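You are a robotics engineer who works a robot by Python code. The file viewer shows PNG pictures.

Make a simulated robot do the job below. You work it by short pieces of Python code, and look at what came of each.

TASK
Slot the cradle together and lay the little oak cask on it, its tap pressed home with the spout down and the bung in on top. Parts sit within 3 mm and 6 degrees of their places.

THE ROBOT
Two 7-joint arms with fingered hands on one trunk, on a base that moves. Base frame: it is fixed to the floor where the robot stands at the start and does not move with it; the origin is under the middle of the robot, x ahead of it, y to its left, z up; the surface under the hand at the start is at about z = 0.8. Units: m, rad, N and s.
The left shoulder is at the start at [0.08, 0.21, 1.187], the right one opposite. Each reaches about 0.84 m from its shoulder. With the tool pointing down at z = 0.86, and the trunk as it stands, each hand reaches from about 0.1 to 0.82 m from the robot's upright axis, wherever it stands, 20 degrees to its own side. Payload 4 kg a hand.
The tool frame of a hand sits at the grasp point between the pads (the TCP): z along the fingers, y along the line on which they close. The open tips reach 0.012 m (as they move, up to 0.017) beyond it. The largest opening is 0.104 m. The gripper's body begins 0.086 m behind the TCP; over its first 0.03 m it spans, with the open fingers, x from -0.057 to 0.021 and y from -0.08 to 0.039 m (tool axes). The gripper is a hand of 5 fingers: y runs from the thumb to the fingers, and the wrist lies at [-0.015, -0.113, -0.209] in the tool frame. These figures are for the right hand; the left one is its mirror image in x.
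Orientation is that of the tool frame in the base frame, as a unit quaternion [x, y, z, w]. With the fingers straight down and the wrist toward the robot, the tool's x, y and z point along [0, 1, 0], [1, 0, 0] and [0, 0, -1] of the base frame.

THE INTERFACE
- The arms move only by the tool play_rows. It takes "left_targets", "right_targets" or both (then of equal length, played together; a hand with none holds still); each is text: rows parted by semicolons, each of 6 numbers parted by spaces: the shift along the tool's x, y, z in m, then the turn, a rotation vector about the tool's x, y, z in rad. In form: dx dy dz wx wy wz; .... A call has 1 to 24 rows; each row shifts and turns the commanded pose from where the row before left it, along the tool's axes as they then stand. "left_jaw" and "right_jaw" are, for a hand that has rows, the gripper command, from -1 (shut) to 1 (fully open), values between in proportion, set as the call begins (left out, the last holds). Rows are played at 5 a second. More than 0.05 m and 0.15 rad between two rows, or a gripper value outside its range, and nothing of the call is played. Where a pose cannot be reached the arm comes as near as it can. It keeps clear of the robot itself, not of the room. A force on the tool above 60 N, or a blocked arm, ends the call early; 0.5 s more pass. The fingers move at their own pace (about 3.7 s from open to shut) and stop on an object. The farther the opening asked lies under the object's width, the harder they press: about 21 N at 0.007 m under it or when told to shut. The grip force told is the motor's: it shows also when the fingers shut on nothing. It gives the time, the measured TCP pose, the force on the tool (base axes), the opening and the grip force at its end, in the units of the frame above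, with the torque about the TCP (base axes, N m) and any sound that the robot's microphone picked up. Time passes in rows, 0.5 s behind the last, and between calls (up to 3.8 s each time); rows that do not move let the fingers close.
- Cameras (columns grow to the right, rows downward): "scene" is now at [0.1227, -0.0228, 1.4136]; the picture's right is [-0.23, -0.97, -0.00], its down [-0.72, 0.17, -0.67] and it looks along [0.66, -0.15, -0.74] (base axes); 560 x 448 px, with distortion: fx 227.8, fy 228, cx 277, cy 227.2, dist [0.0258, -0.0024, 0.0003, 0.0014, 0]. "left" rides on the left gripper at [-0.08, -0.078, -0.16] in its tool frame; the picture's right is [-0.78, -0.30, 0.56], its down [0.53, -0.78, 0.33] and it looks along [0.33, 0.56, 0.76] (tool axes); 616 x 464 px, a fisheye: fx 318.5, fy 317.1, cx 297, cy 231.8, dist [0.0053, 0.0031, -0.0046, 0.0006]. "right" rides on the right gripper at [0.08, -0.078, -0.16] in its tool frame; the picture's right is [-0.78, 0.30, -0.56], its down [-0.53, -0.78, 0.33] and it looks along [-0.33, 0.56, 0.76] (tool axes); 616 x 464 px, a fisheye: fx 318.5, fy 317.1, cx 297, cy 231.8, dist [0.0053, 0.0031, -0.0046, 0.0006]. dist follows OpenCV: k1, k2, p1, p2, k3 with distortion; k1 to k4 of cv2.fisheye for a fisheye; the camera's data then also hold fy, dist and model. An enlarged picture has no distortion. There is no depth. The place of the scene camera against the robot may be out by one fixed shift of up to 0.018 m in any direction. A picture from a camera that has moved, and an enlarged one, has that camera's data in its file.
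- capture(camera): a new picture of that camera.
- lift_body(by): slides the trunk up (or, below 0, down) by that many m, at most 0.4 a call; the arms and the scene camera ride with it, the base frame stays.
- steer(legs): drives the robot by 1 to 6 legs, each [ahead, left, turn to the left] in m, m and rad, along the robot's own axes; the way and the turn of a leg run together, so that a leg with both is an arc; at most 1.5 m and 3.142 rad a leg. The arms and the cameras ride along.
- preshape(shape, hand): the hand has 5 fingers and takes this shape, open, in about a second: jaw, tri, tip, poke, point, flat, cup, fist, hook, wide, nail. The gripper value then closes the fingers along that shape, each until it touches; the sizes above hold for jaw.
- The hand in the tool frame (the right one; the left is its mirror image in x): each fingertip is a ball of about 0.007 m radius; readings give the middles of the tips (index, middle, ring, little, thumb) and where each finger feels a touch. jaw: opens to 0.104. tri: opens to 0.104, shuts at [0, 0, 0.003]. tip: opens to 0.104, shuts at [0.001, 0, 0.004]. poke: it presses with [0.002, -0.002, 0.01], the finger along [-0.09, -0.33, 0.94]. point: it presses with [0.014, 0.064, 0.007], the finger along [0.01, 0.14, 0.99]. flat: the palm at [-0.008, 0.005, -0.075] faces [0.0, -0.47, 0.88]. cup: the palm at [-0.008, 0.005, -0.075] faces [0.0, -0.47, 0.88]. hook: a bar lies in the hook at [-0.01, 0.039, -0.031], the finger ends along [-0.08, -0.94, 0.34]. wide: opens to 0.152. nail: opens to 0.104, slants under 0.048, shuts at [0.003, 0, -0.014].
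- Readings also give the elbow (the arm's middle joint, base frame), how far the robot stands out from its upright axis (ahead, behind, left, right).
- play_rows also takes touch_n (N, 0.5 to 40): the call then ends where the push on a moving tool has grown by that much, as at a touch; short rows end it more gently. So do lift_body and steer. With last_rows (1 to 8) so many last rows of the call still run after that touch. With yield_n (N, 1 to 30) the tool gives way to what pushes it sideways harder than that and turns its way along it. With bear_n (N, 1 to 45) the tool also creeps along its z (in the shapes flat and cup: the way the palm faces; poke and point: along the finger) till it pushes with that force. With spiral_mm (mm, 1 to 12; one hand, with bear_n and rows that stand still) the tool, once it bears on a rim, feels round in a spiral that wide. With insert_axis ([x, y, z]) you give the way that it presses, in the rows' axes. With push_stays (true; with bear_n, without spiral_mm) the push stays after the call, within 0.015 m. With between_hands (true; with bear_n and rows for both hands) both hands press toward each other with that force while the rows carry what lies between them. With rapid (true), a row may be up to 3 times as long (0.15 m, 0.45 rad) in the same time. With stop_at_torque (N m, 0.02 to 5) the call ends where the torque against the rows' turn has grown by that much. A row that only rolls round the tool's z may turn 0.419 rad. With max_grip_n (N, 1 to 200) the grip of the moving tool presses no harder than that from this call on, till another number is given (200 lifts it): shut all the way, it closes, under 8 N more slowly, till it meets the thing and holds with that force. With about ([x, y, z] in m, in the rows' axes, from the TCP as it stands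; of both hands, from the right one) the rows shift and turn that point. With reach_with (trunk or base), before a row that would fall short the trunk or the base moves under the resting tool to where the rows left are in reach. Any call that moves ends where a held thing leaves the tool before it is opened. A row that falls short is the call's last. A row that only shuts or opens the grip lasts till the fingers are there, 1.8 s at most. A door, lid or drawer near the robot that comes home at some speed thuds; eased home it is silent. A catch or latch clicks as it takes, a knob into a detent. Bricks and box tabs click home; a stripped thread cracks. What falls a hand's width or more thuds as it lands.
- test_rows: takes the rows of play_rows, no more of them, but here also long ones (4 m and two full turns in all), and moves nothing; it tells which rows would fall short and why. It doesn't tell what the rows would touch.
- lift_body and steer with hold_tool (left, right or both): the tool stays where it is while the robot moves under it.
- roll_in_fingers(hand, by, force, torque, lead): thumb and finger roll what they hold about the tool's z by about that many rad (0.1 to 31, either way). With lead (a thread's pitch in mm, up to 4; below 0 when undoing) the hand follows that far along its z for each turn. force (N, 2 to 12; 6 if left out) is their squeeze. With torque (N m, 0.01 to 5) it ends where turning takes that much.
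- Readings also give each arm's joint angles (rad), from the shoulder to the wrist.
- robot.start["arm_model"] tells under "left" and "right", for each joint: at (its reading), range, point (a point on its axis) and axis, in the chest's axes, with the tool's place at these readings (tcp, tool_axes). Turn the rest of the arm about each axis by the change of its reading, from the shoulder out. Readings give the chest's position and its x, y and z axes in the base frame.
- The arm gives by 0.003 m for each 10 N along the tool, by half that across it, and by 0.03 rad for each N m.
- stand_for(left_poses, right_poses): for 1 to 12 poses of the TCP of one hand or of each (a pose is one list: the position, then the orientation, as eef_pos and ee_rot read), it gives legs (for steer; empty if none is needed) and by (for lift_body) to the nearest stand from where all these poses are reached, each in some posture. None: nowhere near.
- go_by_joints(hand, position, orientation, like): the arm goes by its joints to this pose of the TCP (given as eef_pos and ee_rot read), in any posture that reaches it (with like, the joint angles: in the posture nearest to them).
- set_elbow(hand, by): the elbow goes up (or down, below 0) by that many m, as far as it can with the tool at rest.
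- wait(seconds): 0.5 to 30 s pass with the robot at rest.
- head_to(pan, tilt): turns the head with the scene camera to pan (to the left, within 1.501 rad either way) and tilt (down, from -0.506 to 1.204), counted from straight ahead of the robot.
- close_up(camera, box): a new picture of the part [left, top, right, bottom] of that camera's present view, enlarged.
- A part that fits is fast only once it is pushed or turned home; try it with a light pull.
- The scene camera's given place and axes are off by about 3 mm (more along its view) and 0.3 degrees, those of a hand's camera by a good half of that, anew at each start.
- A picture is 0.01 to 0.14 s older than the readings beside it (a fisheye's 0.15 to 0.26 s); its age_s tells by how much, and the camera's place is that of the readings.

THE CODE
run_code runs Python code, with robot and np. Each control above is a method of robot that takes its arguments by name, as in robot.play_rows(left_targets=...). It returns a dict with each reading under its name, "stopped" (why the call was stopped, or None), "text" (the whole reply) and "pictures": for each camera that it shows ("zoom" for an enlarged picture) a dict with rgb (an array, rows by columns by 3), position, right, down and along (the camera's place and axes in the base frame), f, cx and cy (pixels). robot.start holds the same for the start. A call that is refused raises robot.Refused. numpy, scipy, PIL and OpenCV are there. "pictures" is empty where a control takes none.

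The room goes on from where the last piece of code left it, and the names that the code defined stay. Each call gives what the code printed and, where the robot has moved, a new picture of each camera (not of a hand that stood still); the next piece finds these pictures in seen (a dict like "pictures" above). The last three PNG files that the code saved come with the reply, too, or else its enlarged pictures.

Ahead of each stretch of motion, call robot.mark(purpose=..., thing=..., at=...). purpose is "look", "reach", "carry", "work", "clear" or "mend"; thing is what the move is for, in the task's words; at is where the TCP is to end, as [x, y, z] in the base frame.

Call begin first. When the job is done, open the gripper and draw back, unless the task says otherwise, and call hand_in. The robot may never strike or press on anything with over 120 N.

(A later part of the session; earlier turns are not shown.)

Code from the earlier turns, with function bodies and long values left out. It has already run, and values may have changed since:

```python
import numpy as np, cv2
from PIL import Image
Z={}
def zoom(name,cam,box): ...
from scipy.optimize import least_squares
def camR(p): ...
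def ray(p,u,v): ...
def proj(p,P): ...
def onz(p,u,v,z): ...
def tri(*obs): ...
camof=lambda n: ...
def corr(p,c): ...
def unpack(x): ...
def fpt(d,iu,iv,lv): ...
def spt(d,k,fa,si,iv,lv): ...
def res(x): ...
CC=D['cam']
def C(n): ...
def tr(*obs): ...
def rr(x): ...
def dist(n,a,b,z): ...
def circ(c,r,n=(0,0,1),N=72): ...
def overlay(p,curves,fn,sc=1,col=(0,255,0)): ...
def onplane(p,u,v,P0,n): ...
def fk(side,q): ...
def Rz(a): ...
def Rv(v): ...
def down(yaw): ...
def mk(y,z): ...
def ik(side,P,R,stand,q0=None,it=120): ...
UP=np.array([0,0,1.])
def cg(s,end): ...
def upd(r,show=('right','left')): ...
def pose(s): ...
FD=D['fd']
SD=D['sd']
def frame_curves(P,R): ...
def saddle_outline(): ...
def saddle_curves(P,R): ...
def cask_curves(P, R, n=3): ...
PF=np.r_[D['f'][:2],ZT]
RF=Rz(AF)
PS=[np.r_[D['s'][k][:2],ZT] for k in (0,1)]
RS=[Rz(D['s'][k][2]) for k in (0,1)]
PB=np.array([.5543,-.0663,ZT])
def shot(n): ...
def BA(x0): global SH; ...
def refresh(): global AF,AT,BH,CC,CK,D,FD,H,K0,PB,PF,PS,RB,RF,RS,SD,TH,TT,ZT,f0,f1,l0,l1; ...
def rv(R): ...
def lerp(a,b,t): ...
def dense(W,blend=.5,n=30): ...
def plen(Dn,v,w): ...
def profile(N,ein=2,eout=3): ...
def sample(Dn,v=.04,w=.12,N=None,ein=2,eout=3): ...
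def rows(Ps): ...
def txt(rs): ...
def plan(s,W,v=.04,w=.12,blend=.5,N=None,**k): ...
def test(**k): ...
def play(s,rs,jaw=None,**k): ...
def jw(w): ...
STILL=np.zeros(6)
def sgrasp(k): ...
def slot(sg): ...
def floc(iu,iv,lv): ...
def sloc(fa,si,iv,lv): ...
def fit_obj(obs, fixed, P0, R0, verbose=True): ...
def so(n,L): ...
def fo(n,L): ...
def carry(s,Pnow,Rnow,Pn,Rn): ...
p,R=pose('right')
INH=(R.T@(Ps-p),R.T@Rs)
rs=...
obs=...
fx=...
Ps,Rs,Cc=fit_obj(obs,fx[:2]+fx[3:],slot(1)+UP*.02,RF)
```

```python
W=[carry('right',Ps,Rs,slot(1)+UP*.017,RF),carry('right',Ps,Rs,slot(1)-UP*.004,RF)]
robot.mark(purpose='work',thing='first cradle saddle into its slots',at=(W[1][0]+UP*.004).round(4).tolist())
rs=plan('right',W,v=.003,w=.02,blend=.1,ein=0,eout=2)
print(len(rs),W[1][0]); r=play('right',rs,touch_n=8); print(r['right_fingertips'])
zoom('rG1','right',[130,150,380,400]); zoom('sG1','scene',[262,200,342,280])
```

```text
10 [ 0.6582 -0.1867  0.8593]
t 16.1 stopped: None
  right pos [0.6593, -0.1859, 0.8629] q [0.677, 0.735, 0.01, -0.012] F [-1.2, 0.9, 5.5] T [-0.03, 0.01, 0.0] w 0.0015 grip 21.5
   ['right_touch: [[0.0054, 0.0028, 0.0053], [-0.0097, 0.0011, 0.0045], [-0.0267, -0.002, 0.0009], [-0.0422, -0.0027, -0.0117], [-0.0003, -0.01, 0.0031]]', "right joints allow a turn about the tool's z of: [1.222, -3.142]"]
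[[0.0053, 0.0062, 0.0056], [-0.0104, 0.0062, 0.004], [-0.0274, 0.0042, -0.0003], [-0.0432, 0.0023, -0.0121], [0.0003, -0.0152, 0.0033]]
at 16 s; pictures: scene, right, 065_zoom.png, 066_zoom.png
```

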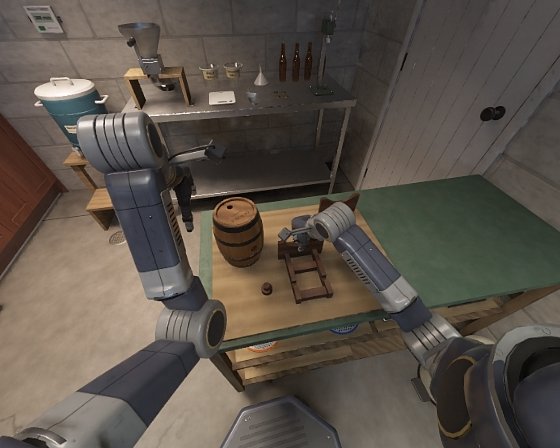

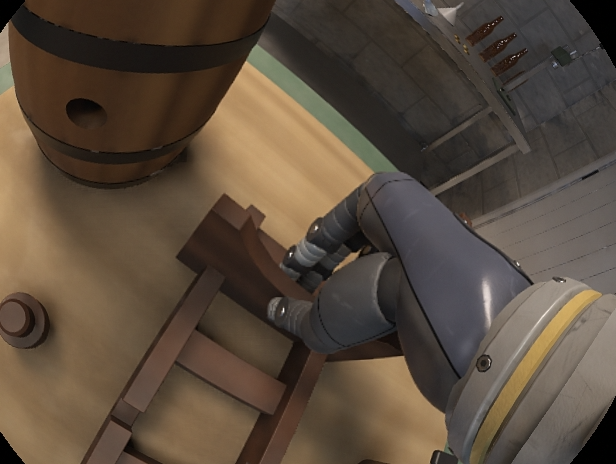

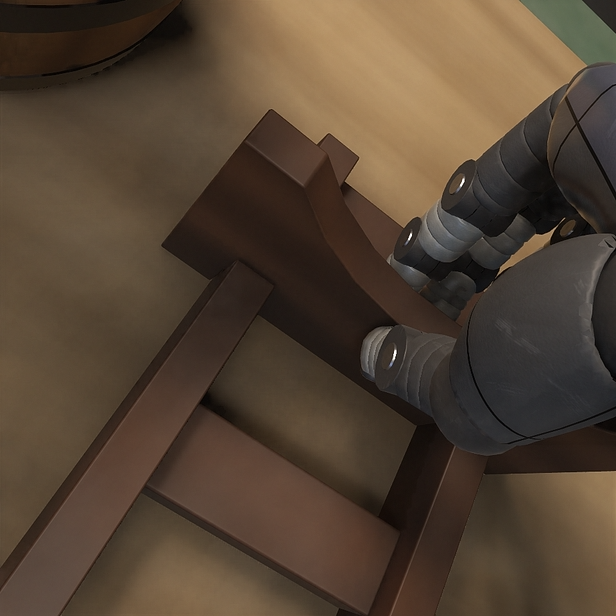

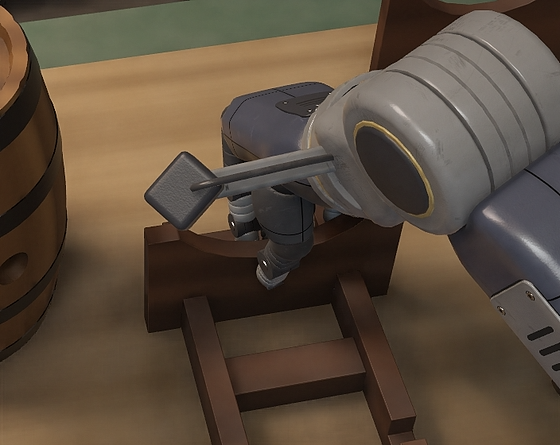

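```python
obs=so('rG1',[(-1,1,0,0,244,142),(1,1,0,0,271,109),(-1,1,1,0,304,187),(1,1,1,0,328,154),(-1,1,0,2,161,245),(-1,1,2,2,210,279),(-1,-1,0,2,485,474)])+\
so('sG1',[(-1,1,0,0,147,243),(1,1,0,0,144,228),(-1,1,1,0,179,239),(-1,1,0,2,148,333),(-1,-1,0,2,387,292)])
fx=fo('rG1',[(3,0,0,237,261),(3,1,0,275,287)])+fo('sG1',[(3,0,0,182,301),(3,1,0,206,297),(3,2,0,335,276),(3,3,0,359,272),(2,2,0,387,422),(2,3,0,414,418)])
Ps,Rs,Cc=fit_obj(obs,fx,slot(1),RF)
print('rel to slot',RF.T@(Ps-slot(1)),np.degrees(rv(RF.T@Rs)))
zoom('lG1','left',[520,150,616,246]); overlay(C('lG1'),saddle_curves(slot(1),RF)+frame_curves(PF,RF),'o1.png')
```

```text
rms 0.95 sd [0.5804 0.3343 1.1692 3.0422 4.5977 3.8232] {'rG': array([ 0.0023,  0.001 , -0.0016, -0.0013,  0.0012, -0.0012]), 'sG': array([ 0.0003, -0.0003, -0.0003,  0.0003, -0.0003, -0.002 ])}
('sG1', array([ 0.5525, -0.2273,  0.8438]), 387, 422) [ 3.434  -0.4403]
rel to slot [ 0.0005 -0.0006 -0.0001] [-0.0162  0.0654 -0.1255]
at 16 s; pictures: o1.png
```

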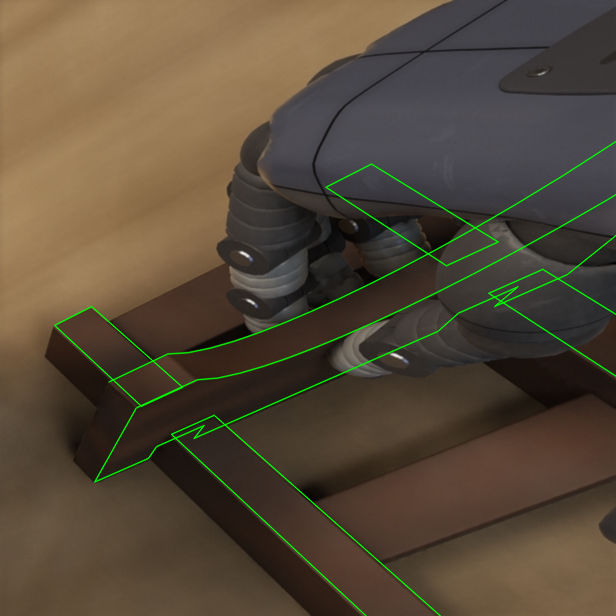

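```python
p,R=pose('right'); REL=(Rs.T@(p-Ps),Rs.T@R); print(REL[0],np.degrees(rv(REL[1]@down(0).T)))
g2=PS[1]+RS[1]@[.0018,.006,.047]; R2=RS[1]@Rz(np.radians(7))@down(0)
rs=plan('right',[(p+UP*.085,R),(g2+UP*.085,R2),(g2,R2)],v=.035,blend=[(.45,.25),(.25,.4)],ein=2,eout=4); print(len(rs)); t=test(right=rs)
if 'every row' in t['text']:
    robot.mark(purpose='clear',thing='first cradle saddle',at=(p+UP*.085).round(4).tolist())
    r=play('right',[STILL],jaw=jw(.04))
    p,R=pose('right')
    rs=plan('right',[(p+UP*.085,R),(g2+UP*.085,R2),(g2,R2)],v=.035,blend=[(.45,.25),(.25,.4)],ein=2,eout=4)
    robot.mark(purpose='reach',thing='second cradle saddle',at=g2.round(4).tolist())
    r=play('right',rs); print(g2)
    zoom('rH1','right',[130,150,380,400]); overlay(C('rH1'),saddle_curves(PS[1],RS[1]),'o1.png')
```

```text
[0.0017 0.0078 0.0481] [1.7936 0.1312 6.9659]
15
every row is in reach
right fingertips at the last pose, as now bent (base frame): [[0.82, -0.379, 0.853], [0.822, -0.395, 0.854], [0.821, -0.411, 0.857], [0.82, -0.427, 0.87], [0.8, -0.385, 0.855]]
t 18.5 stopped: None
  right pos [0.6592, -0.1863, 0.8631] q [0.678, 0.735, 0.009, -0.012] F [-0.7, 0.1, 0.3] T [-0.02, -0.01, -0.02] w 0.0385 grip 0.2
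   ['left_mean force: [0.03, 0.23, 0.22]', 'right_mean force: [-0.03, -0.07, -0.01]', "right joints allow a turn about the tool's z of: [1.222, -3.142]"]
t 21.8 stopped: None
  right pos [0.8165, -0.3825, 0.8577] q [0.676, 0.737, -0.003, -0.001] F [-0.2, -0.5, -0.6] T [-0.01, 0.03, -0.01] w 0.0387 grip 0.1
   ["right joints allow a turn about the tool's z of: [1.396, -0.524]"]
[ 0.816  -0.3824  0.8619]
at 22 s; pictures: scene, right, o1.png
```

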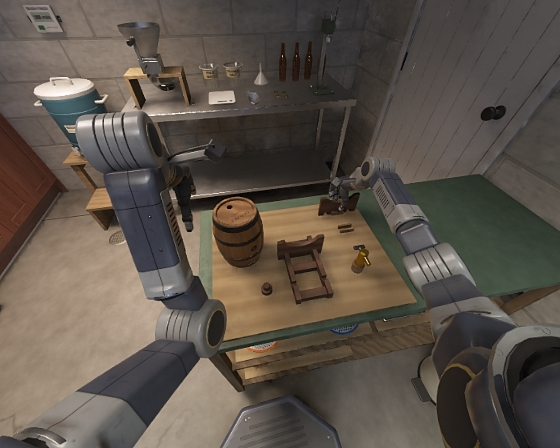

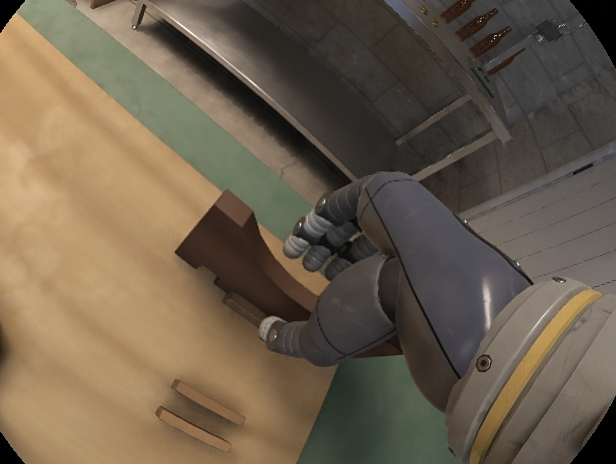

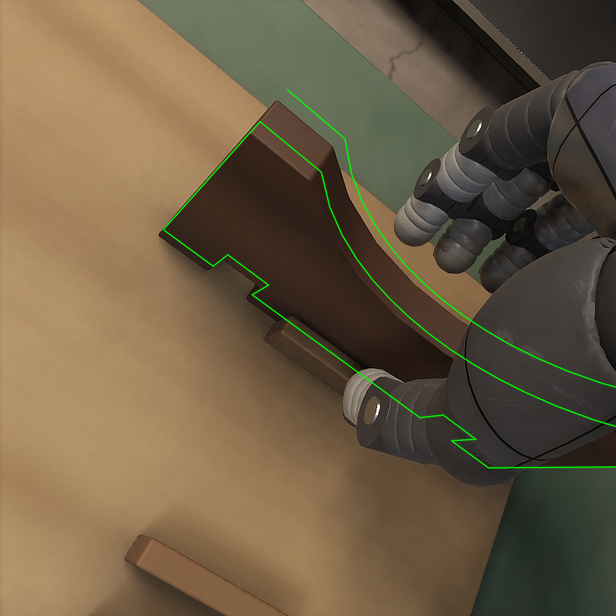

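```python
r=play('right',[STILL],jaw=-1); print(r['right_fingertips'])
if r['right_finger_force']>15 and not r['stopped']:
    p,R=pose('right'); tgt=slot(-1)+RF@[.0018,.006,.046]; RT=RF@Rz(np.radians(7))@down(0)
    robot.mark(purpose='carry',thing='second cradle saddle',at=tgt.round(4).tolist())
    rs=plan('right',[(p+UP*.12,R),(tgt+UP*.125,RT),(tgt+UP*.048,RT)],v=.035,blend=[(.7,.25),(.18,.7)],ein=4,eout=4)
    print(len(rs)); r=play('right',rs+[STILL]); print(r['right_fingertips'])
    zoom('rI1','right',[130,150,380,400]); zoom('sI1','scene',[268,225,348,305]); zoom('lI1','left',[500,190,616,340])
```

```text
t 23.9 stopped: None
  right pos [0.8167, -0.3823, 0.8579] q [0.675, 0.737, -0.003, -0.001] F [-1.9, 0.2, -0.5] T [-0.04, -0.01, 0.14] w 0.0023 grip 21.1
   ['left_mean force: [0.1, 0.09, 0.01]', 'right_mean force: [-0.34, 0.0, 0.22]', 'right_touch: [[0.006, 0.0051, 0.0042], [-0.01, 0.002, 0.0041], [-0.027, 0.0004, 0.001], -, [0.0003, -0.0082, 0.0027]]', "right joints allow a turn about the tool's z of: [1.396, -0.524]"]
[[0.0052, 0.0086, 0.0042], [-0.011, 0.0072, 0.0037], [-0.0285, 0.0053, 0.0012], [-0.0434, 0.0037, -0.0125], [0.0018, -0.0135, 0.003]]
18
t 28.7 stopped: None
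  right pos [0.5472, -0.1831, 0.9067] q [0.678, 0.735, -0.001, -0.001] F [0.1, -0.1, -0.7] T [0.02, 0.0, -0.02] w 0.0018 grip 20.4
   ['right_touch: [[0.0086, 0.0048, 0.0042], [-0.0115, 0.0017, 0.0042], [-0.0264, 0.0004, 0.0017], -, [0.0006, -0.0081, 0.003]]', "right joints allow a turn about the tool's z of: [0.698, -3.84]"]
[[0.0087, 0.0083, 0.004], [-0.0121, 0.0073, 0.0039], [-0.0269, 0.0047, 0.0011], [-0.0434, 0.0037, -0.0125], [0.0018, -0.0135, 0.003]]
at 29 s; pictures: scene, right, 076_zoom.png, 077_zoom.png, 078_zoom.png
```

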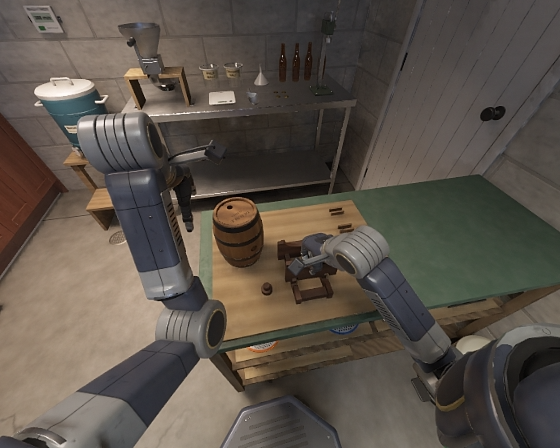

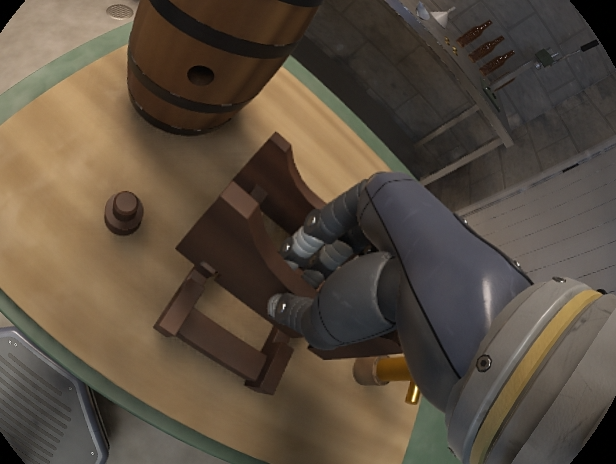

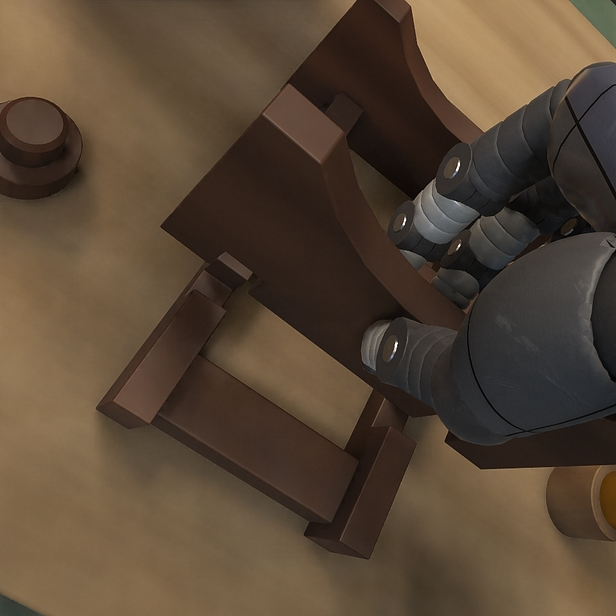

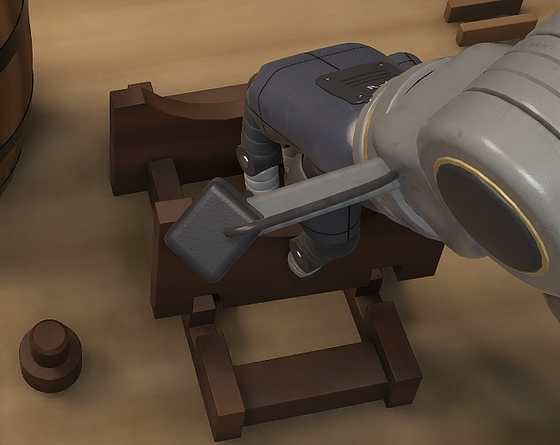

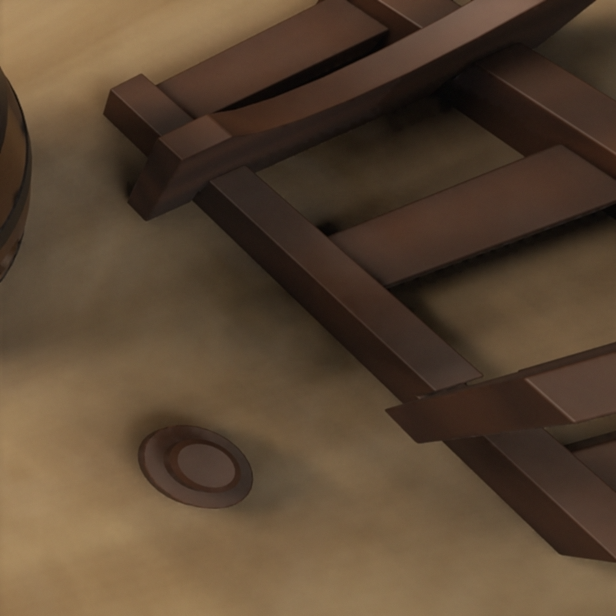

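```python
obs=so('rI1',[(-1,1,0,0,262,113),(1,1,0,0,288,84),(-1,1,1,0,321,164),(1,1,1,0,345,133),(-1,1,0,2,160,226),(-1,1,2,2,209,264),(-1,1,2,1,224,251),(-1,1,3,2,248,292),(-1,-1,3,2,413,417),(-1,-1,2,2,444,441),(-1,-1,0,2,480,469)])+\
so('sI1',[(-1,1,0,0,158,223),(1,1,0,0,153,203),(-1,1,0,2,154,319),(-1,1,2,2,191,314),(-1,1,3,2,222,309),(-1,-1,2,2,398,281),(-1,-1,0,2,434,275),(-1,1,2,1,193,297)])+\
so('lI1',[(-1,1,0,2,416,443),(1,1,0,2,385,410),(1,1,0,0,525,378),(-1,1,0,0,573,422)])
FI=[('rI1',1,0,0,193,289),('rI1',1,1,0,227,311),('rI1',0,0,0,111,401),('rI1',0,1,0,150,423),('rI1',0,0,2,95,407),('rI1',1,2,0,389,425),('rI1',1,3,0,417,443),('rI1',0,2,0,338,541),('rI1',0,3,0,368,560),('rI1',0,2,2,304,534),
('sI1',0,0,0,217,416),('sI1',0,1,0,245,411),('sI1',0,0,2,214,442),('sI1',0,2,0,395,382),('sI1',0,3,0,422,377),('sI1',0,3,2,412,404),('sI1',1,0,0,197,337),('sI1',1,1,0,222,333),('sI1',1,2,0,367,305),('sI1',1,3,0,392,301),
('lI1',5,0,0,110,90),('lI1',5,1,0,141,73),('lI1',0,0,2,559,553),('lI1',2,1,0,483,375)]
fx=[(a[0],PF+RF@floc(*a[1:4]),a[4],a[5]) for a in FI]
Ps,Rs,Cc=fit_obj(obs,fx,slot(-1)+UP*.05,RF)
print('rel to slot',RF.T@(Ps-slot(-1)),np.degrees(rv(RF.T@Rs)))
zoom('rI2','right',[95,182,155,242]); zoom('rI3','right',[172,47,232,107]);zoom('rI4','right',[345,340,425,420])
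```

```text
rms 0.66 sd [0.1732 0.1819 0.4172 1.8049 2.3276 2.283 ] {'lI': array([-0.0011, -0.0008,  0.0004,  0.0013,  0.0001, -0.0003]), 'rI': array([ 0.0014, -0.0011, -0.0025, -0.0006,  0.0008,  0.0024]), 'sI': array([ 0.0002,  0.0001,  0.0005,  0.0005, -0.0006,  0.0005])}
rel to slot [-0.0005  0.002   0.0498] [ 0.6257  1.0264 -1.1693]
at 29 s; pictures: 080_zoom.png, 081_zoom.png, 082_zoom.png
```

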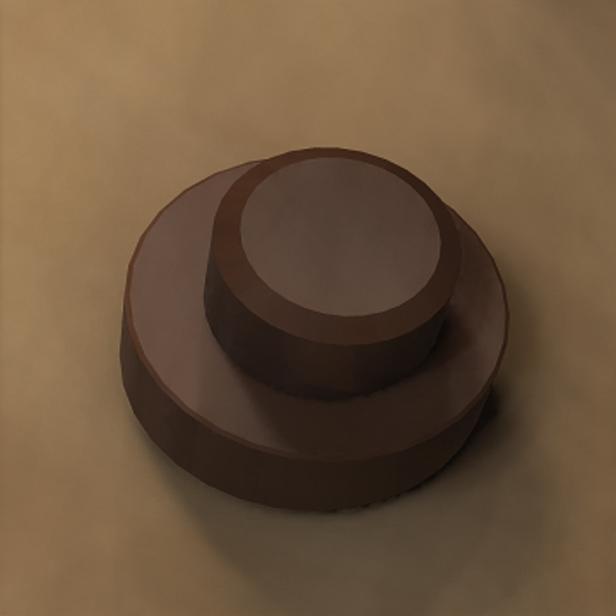

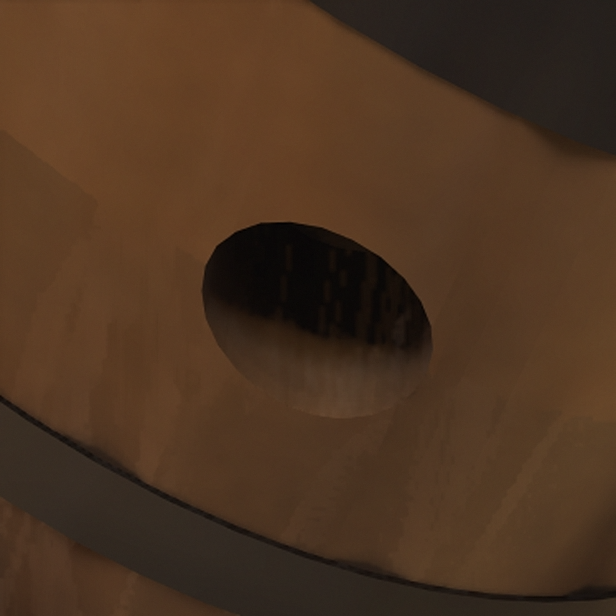

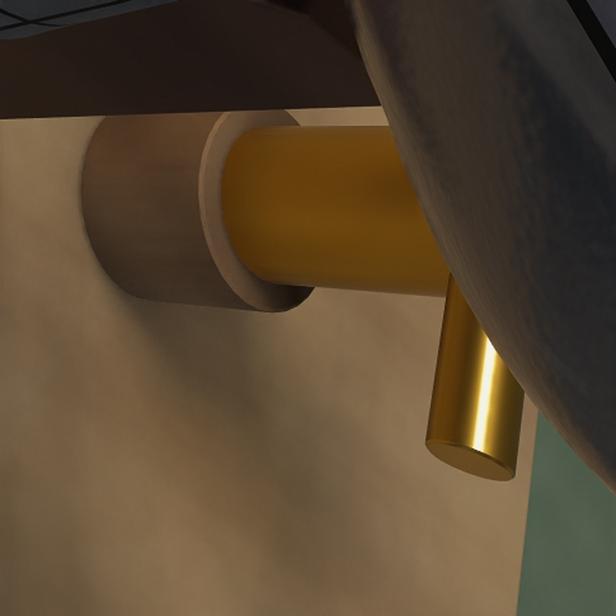

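```python
W=[carry('right',Ps,Rs,slot(-1)+UP*.036,RF),carry('right',Ps,Rs,slot(-1)-UP*.004,RF)]
robot.mark(purpose='work',thing='second cradle saddle into its slots',at=(W[1][0]+UP*.004).round(4).tolist())
rs=plan('right',W,v=.0045,w=.02,blend=.1,ein=1,eout=3)
print(len(rs),W[1][0]); r=play('right',rs,touch_n=7); print(r['right_fingertips'])
zoom('rJ1','right',[130,150,380,400]); zoom('sJ1','scene',[268,230,348,310]); zoom('lJ1','left',[500,190,616,340])
```

```text
14 [ 0.5468 -0.1846  0.8529]
t 30.7 stopped: stopped in row 7 (right hand): the force on the tool changed by as much as was asked; the commanded pose now lies on the row's line, as far along as the tool got
  right pos [0.548, -0.1845, 0.8886] q [0.673, 0.74, 0.004, 0.011] F [-0.2, 0.7, 0.6] T [0.02, -0.04, 0.0] w 0.0019 grip 21.7
   ['right_touch: [[0.0038, 0.0055, 0.0047], [-0.0101, 0.0023, 0.0042], [-0.0262, -0.0007, 0.0005], -, [-0.0022, -0.0081, 0.0028]]', "right joints allow a turn about the tool's z of: [0.873, -3.84]", "stopped in row 7 (right hand): the force on the tool changed by as much as was asked; the commanded pose now lies on the row's line, as far along as the tool got"]
[[0.0035, 0.0104, 0.0041], [-0.0107, 0.0077, 0.004], [-0.0276, 0.0041, 0.0002], [-0.0434, 0.0037, -0.0125], [-0.0009, -0.0117, 0.0031]]
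at 31 s; pictures: scene, right, 084_zoom.png, 085_zoom.png, 086_zoom.png
```

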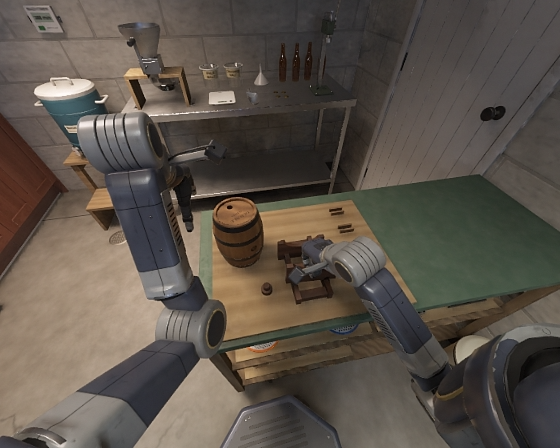

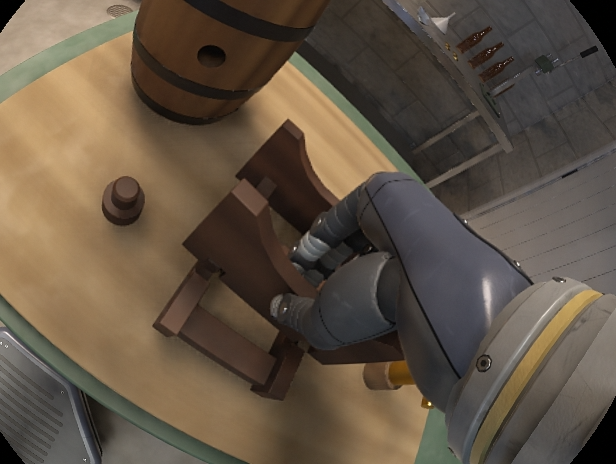

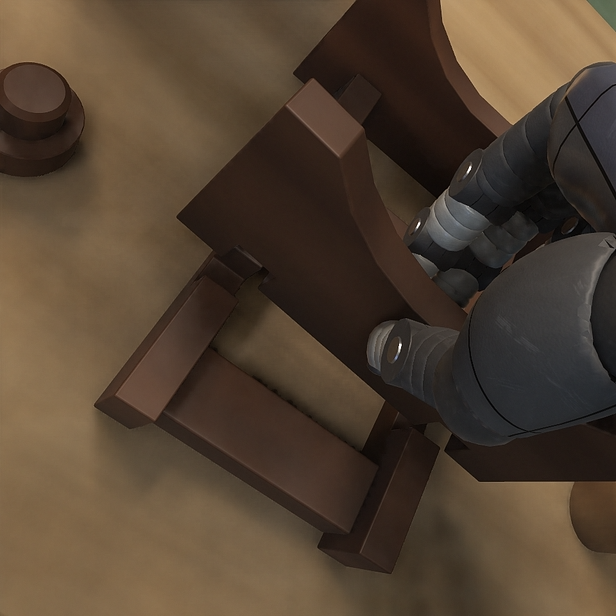

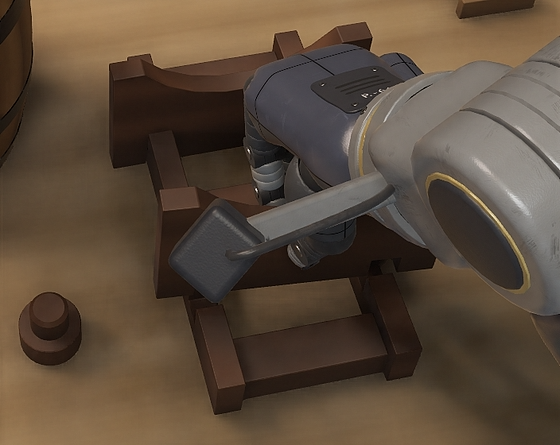

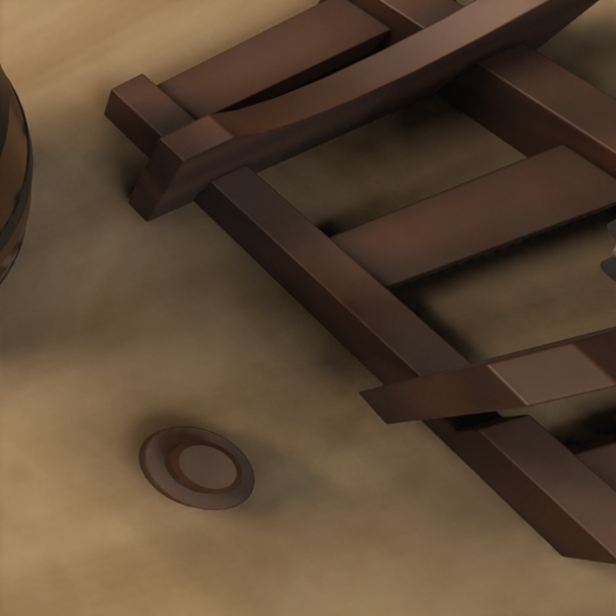

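```python
obs=so('rJ1',[(-1,1,0,0,284,106),(1,1,0,0,311,77),(-1,1,1,0,339,158),(1,1,1,0,364,128),(-1,1,0,2,176,216),(-1,1,2,1,238,244),(-1,1,3,1,271,272),(-1,1,3,2,258,287),(-1,-1,2,2,444,449),(-1,-1,0,2,479,481)])+\
so('sJ1',[(-1,1,0,0,163,211),(1,1,0,0,159,190),(-1,1,1,0,199,207),(1,1,1,0,194,187),(-1,1,0,2,157,299),(-1,-1,2,2,397,272),(-1,-1,0,2,432,268)])+\
so('lJ1',[(-1,1,0,2,387,424),(1,1,0,2,359,393),(1,1,0,0,487,363),(-1,1,0,0,527,404)])
FI=[('rJ1',1,0,0,201,275),('rJ1',1,1,0,239,297),('rJ1',0,0,0,111,397),('rJ1',0,1,0,155,421),('rJ1',0,0,2,93,405),('rJ1',1,2,0,410,427),('rJ1',1,3,0,441,448),('rJ1',0,2,0,357,555),('rJ1',0,3,0,391,574),('rJ1',0,2,2,317,546),
('sJ1',0,0,0,217,389),('sJ1',0,1,0,245,384),('sJ1',0,0,2,214,415),('sJ1',0,2,0,395,354),('sJ1',0,3,0,422,349),('sJ1',0,3,2,412,376),('sJ1',1,0,0,197,309),('sJ1',1,1,0,222,305),
('lJ1',5,0,0,111,90),('lJ1',5,1,0,142,73),('lJ1',0,0,2,562,555),('lJ1',1,1,0,529,415),('lJ1',1,0,0,478,430)]
fx=[(a[0],PF+RF@floc(*a[1:4]),a[4],a[5]) for a in FI]
Ps,Rs,Cc=fit_obj(obs,fx,slot(-1)+UP*.03,RF)
print('rel to slot',RF.T@(Ps-slot(-1)),np.degrees(rv(RF.T@Rs)))
```

```text
rms 1.11 sd [0.1885 0.1954 0.4081 1.9171 2.5996 2.5207] {'lJ': array([-0.0008, -0.0006,  0.0014,  0.0024,  0.0001, -0.0007]), 'rJ': array([ 0.0016, -0.0001, -0.0001, -0.0027,  0.0011,  0.0031]), 'sJ': array([ 0.0004, -0.0004,  0.0001,  0.0007, -0.0004,  0.0021])}
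('rJ1', array([-0.0056,  0.0372,  0.0142]), 271, 272) [3.6295 5.0037]
('rJ1', array([ 0.5424, -0.1372,  0.8438]), 201, 275) [ 3.2891 -0.7937]
('rJ1', array([ 0.4997, -0.1356,  0.8438]), 111, 397) [ 1.7644 -2.991 ]
rel to slot [ 0.0032 -0.0019  0.0289] [ 0.7801 -0.3514 -3.898 ]
at 31 s; pictures: none, as the robot has not moved
```

```python
W=[carry('right',Ps,Rs,Ps+UP*.003,Rs),carry('right',Ps,Rs,slot(-1)+UP*.032,RF)]
robot.mark(purpose='mend',thing='second cradle saddle, squared over its slots',at=W[1][0].round(4).tolist())
rs=plan('right',W,v=.004,w=.03,blend=.3,ein=0,eout=1)
print(len(rs),W[1][0]); r=play('right',rs+[STILL]); print(r['right_fingertips'])
zoom('rK1','right',[130,150,380,400]); zoom('sK1','scene',[268,230,348,310]); zoom('lK1','left',[500,190,616,340])
```

```text
4 [ 0.5447 -0.182   0.8916]
t 31.9 stopped: None
  right pos [0.5442, -0.1818, 0.8893] q [0.646, 0.763, -0.004, 0.014] F [0.8, 0.5, -1.1] T [0.01, 0.01, 0.0] w 0.0019 grip 20.9
   ['right_touch: [[0.0042, 0.0056, 0.0038], [-0.0097, 0.0028, 0.0038], [-0.0256, -0.0005, -0.0005], -, [-0.0016, -0.0083, 0.0028]]', "right joints allow a turn about the tool's z of: [0.873, -3.84]"]
[[0.0035, 0.0104, 0.0041], [-0.0107, 0.0077, 0.004], [-0.0276, 0.0041, 0.0002], [-0.0434, 0.0037, -0.0125], [-0.0009, -0.0117, 0.0031]]
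at 32 s; pictures: scene, right, 089_zoom.png, 090_zoom.png, 091_zoom.png
```

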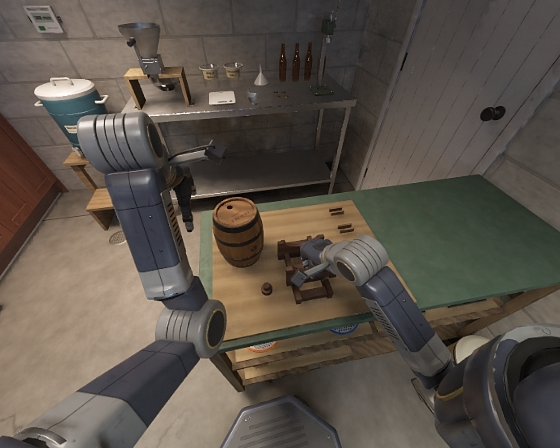

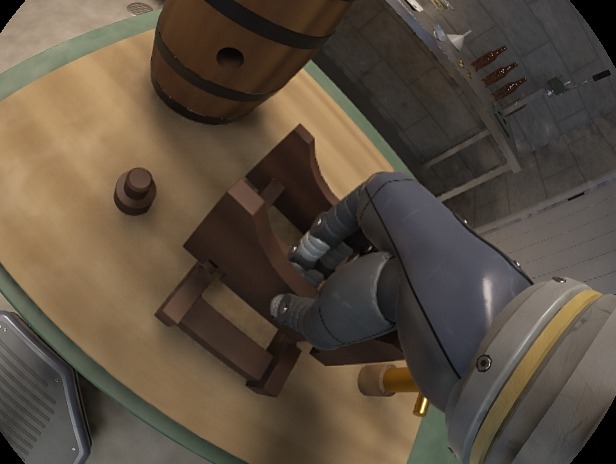

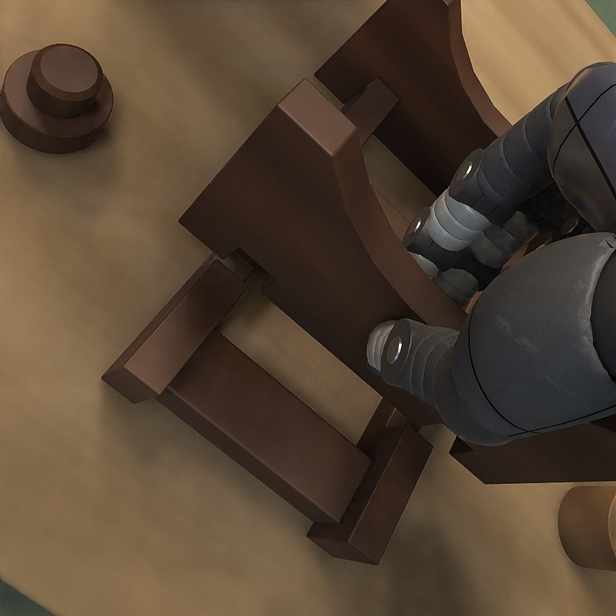

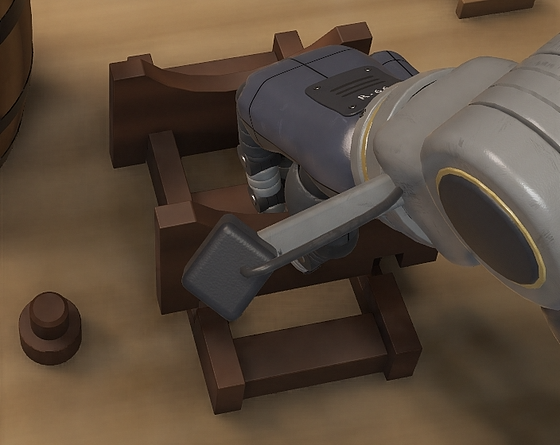

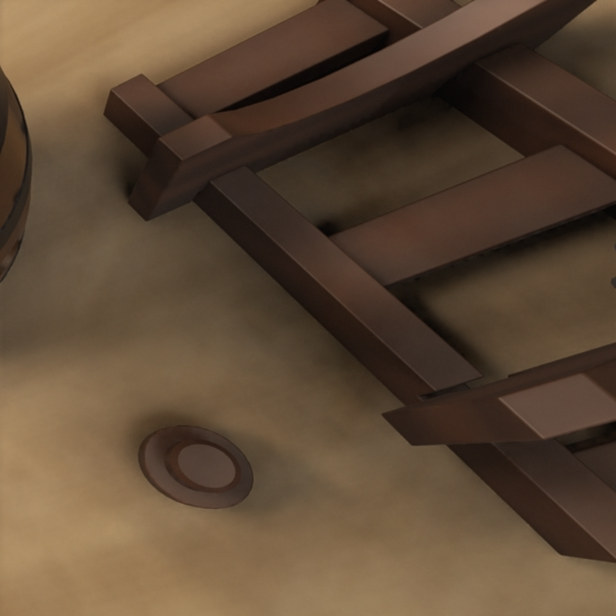

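```python
obs=so('rK1',[(-1,1,0,0,277,105),(1,1,0,0,305,77),(-1,1,1,0,332,157),(1,1,1,0,358,127),(-1,1,0,2,177,222),(-1,1,2,1,238,248),(-1,1,3,2,260,291),(-1,-1,2,2,448,452),(-1,-1,0,2,483,484)])+\
so('sK1',[(-1,1,0,0,160,228),(1,1,0,0,155,208),(-1,1,1,0,196,222),(1,1,1,0,190,202),(-1,1,0,2,161,314),(-1,-1,2,2,400,268),(-1,-1,0,2,435,261)])+\
so('lK1',[(-1,1,0,2,412,446),(1,1,0,2,381,414),(1,1,0,0,498,398),(-1,1,0,0,543,439),(1,1,1,0,581,374)])
FI=[('rK1',1,0,0,217,258),('rK1',1,1,0,248,283),('rK1',0,0,0,121,367),('rK1',0,1,0,158,395),('rK1',0,0,2,100,378),('rK1',1,2,0,408,422),('rK1',1,3,0,434,445),('rK1',0,2,0,346,542),('rK1',0,3,0,377,565),('rK1',0,2,2,306,535),
('sK1',0,0,0,217,389),('sK1',0,1,0,245,384),('sK1',0,0,2,214,415),('sK1',0,2,0,395,354),('sK1',0,3,0,422,349),('sK1',0,3,2,412,376),
('lK1',5,0,0,110,90),('lK1',5,1,0,141,73),('lK1',0,0,2,560,554),('lK1',2,1,0,484,376)]
fx=[(a[0],PF+RF@floc(*a[1:4]),a[4],a[5]) for a in FI]
Ps,Rs,Cc=fit_obj(obs,fx,slot(-1)+UP*.03,RF)
print('rel to slot',RF.T@(Ps-slot(-1)),np.degrees(rv(RF.T@Rs)))
```

```text
rms 0.83 sd [0.1854 0.1927 0.396  1.9781 2.5412 2.4442] {'lK': array([-0.001 , -0.0011,  0.0006,  0.0015,  0.    ,  0.0003]), 'rK': array([ 0.0012,  0.0003,  0.0012, -0.0011,  0.0034,  0.0027]), 'sK': array([ 0.0003, -0.0005, -0.    ,  0.0006,  0.0003,  0.0021])}
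rel to slot [-0.0013 -0.0026  0.0322] [-2.0682 -0.0839 -0.2951]
at 32 s; pictures: none, as the robot has not moved
```

```python
W=[carry('right',Ps,Rs,slot(-1)+UP*.0322,RF),carry('right',Ps,Rs,slot(-1)+UP*.021,RF)]
robot.mark(purpose='work',thing='second cradle saddle into its slots',at=(W[1][0]-UP*.021).round(4).tolist())
rs=plan('right',W,v=.003,w=.02,blend=.1,ein=0,eout=1)
print(len(rs),W[1][0]); r=play('right',rs,touch_n=3); print(r['right_fingertips'])
zoom('rL1','right',[130,150,380,400]); zoom('sL1','scene',[268,230,348,310]); zoom('lL1','left',[500,190,616,340])
```

```text
6 [ 0.5455 -0.1808  0.8784]
t 33.3 stopped: None
  right pos [0.5458, -0.1806, 0.8797] q [0.642, 0.766, 0.009, 0.003] F [-0.2, -0.3, -0.7] T [0.0, 0.01, 0.0] w 0.0019 grip 21.0
   ['right_touch: [[0.0045, 0.0063, 0.0047], [-0.01, 0.0024, 0.0033], [-0.0269, 0.0003, -0.0006], -, [-0.0011, -0.0079, 0.003]]', "right joints allow a turn about the tool's z of: [0.873, -3.84]"]
[[0.0035, 0.0104, 0.0041], [-0.0107, 0.0077, 0.004], [-0.0275, 0.0049, -0.0011], [-0.0434, 0.0037, -0.0125], [-0.0009, -0.0117, 0.0031]]
at 33 s; pictures: scene, right, 094_zoom.png, 095_zoom.png, 096_zoom.png
```

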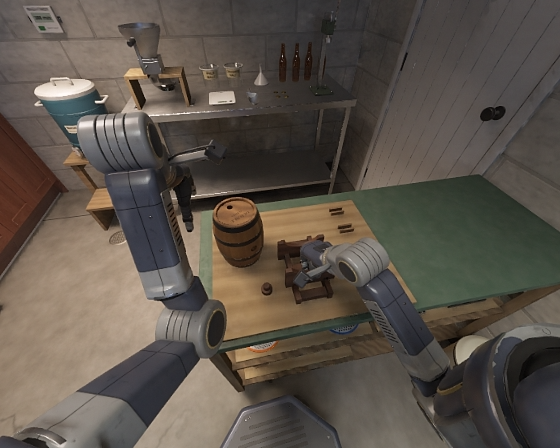

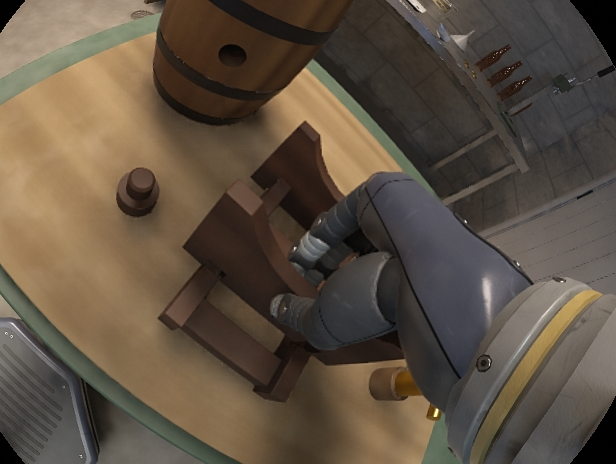

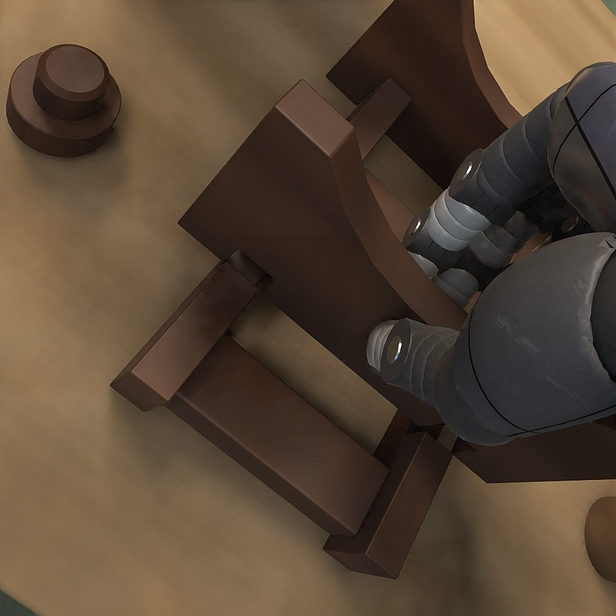

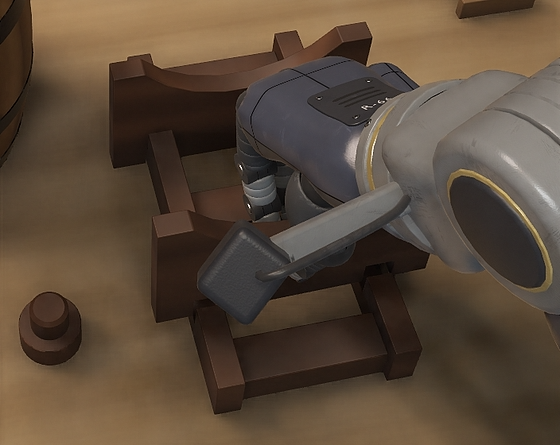

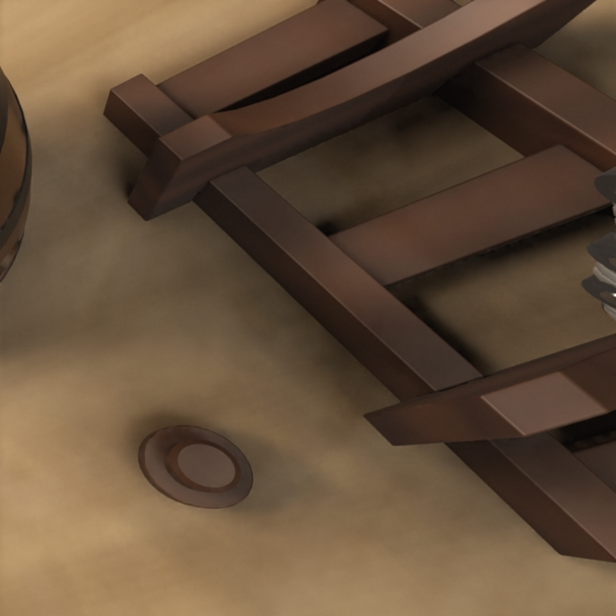

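```python
obs=so('rL1',[(-1,1,0,0,275,106),(1,1,0,0,303,78),(-1,1,1,0,330,158),(1,1,1,0,355,128),(-1,1,0,2,177,223),(-1,1,2,1,238,249),(-1,1,3,2,260,291),(-1,-1,2,2,450,451),(-1,-1,0,2,486,483)])+\
so('sL1',[(-1,1,0,0,157,237),(1,1,0,0,153,217),(-1,1,1,0,193,231),(1,1,1,0,188,211),(-1,1,0,2,156,323),(-1,-1,2,2,393,275),(-1,-1,0,2,426,269),(-1,-1,2,1,393,261),(-1,-1,3,1,365,266)])+\
so('lL1',[(-1,1,0,2,392,446),(1,1,0,2,362,415),(1,1,0,0,480,397),(-1,1,0,0,524,436),(1,1,1,0,560,372),(-1,1,1,0,609,412)])
FI=[('rL1',1,0,0,227,263),('rL1',1,1,0,261,289),('rL1',0,0,0,130,373),('rL1',0,1,0,168,402),('rL1',0,0,2,109,385),('rL1',1,2,0,425,432),('rL1',1,3,0,452,455),('rL1',0,2,0,364,555),('rL1',0,3,0,396,579),('rL1',0,2,2,322,548),
('sL1',0,0,0,217,389),('sL1',0,1,0,245,384),('sL1',0,0,2,214,415),('sL1',0,2,0,395,354),('sL1',0,3,0,422,349),('sL1',0,3,2,412,376),('sL1',1,2,0,367,278),('sL1',1,3,0,392,274),
('lL1',5,0,0,110,90),('lL1',5,1,0,141,73),('lL1',0,0,2,560,554),('lL1',2,1,0,484,376)]
fx=[(a[0],PF+RF@floc(*a[1:4]),a[4],a[5]) for a in FI]
Ps,Rs,Cc=fit_obj(obs,fx,slot(-1)+UP*.02,RF)
e=RF.T@(Ps-slot(-1)); a=np.degrees(rv(RF.T@Rs)); print('rel to slot',e,a)
if np.abs(e[:2]).max()<.0015 and np.abs(a).max()<1.5:
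    W=[carry('right',Ps,Rs,slot(-1)+UP*.018,RF),carry('right',Ps,Rs,slot(-1)-UP*.005,RF)]
    rs=plan('right',W,v=.003,w=.02,blend=.1,ein=0,eout=2)
    print(len(rs),W[1][0]); r=play('right',rs,touch_n=8); print(r['right_fingertips'])
    zoom('rM1','right',[130,150,380,400]); zoom('sM1','scene',[268,230,348,310]); zoom('lM1','left',[500,190,616,340])
    overlay(C('sM1'),saddle_curves(slot(-1),RF)+saddle_curves(slot(1),RF)+frame_curves(PF,RF),'o1.png',2)
    overlay(C('lM1'),saddle_curves(slot(-1),RF)+saddle_curves(slot(1),RF)+frame_curves(PF,RF),'o2.png',1)
    Image.fromarray(Z['rM1']['rgb']).save('o3.png')
```

```text
rms 1.0 sd [0.1848 0.1821 0.3762 2.0696 2.5393 2.4158] {'lL': array([-0.001 , -0.0004,  0.0009,  0.0024,  0.0006, -0.0006]), 'rL': array([ 0.002 , -0.0004, -0.0008, -0.0008,  0.0068,  0.0009]), 'sL': array([ 0.0008, -0.0012, -0.0003,  0.0008,  0.0004,  0.0056])}
rel to slot [ 0.0007 -0.0001  0.0238] [-0.551  -0.2842  0.4196]
11 [ 0.5454 -0.1809  0.851 ]
t 35.0 stopped: stopped in row 6 (right hand): the force on the tool changed by as much as was asked; the commanded pose now lies on the row's line, as far along as the tool got
  right pos [0.5466, -0.1833, 0.8703] q [0.648, 0.762, 0.013, -0.001] F [-0.3, -0.7, 1.8] T [0.0, 0.02, -0.03] w 0.0025 grip 20.8
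   ['right_touch: [[0.0041, 0.0057, 0.0038], [-0.0106, 0.0034, 0.0039], [-0.027, 0.0, -0.0009], -, [-0.0019, -0.008, 0.0035]]', "right joints allow a turn about the tool's z of: [1.047, -3.84]", "stopped in row 6 (right hand): the force on the tool changed by as much as was asked; the commanded pose now lies on the row's line, as far along as the tool got"]
[[0.0035, 0.0104, 0.0041], [-0.0108, 0.0077, 0.004], [-0.0275, 0.0049, -0.0011], [-0.0434, 0.0037, -0.0125], [-0.0009, -0.0117, 0.0031]]
at 35 s; pictures: scene, right, o1.png, o2.png, o3.png
```

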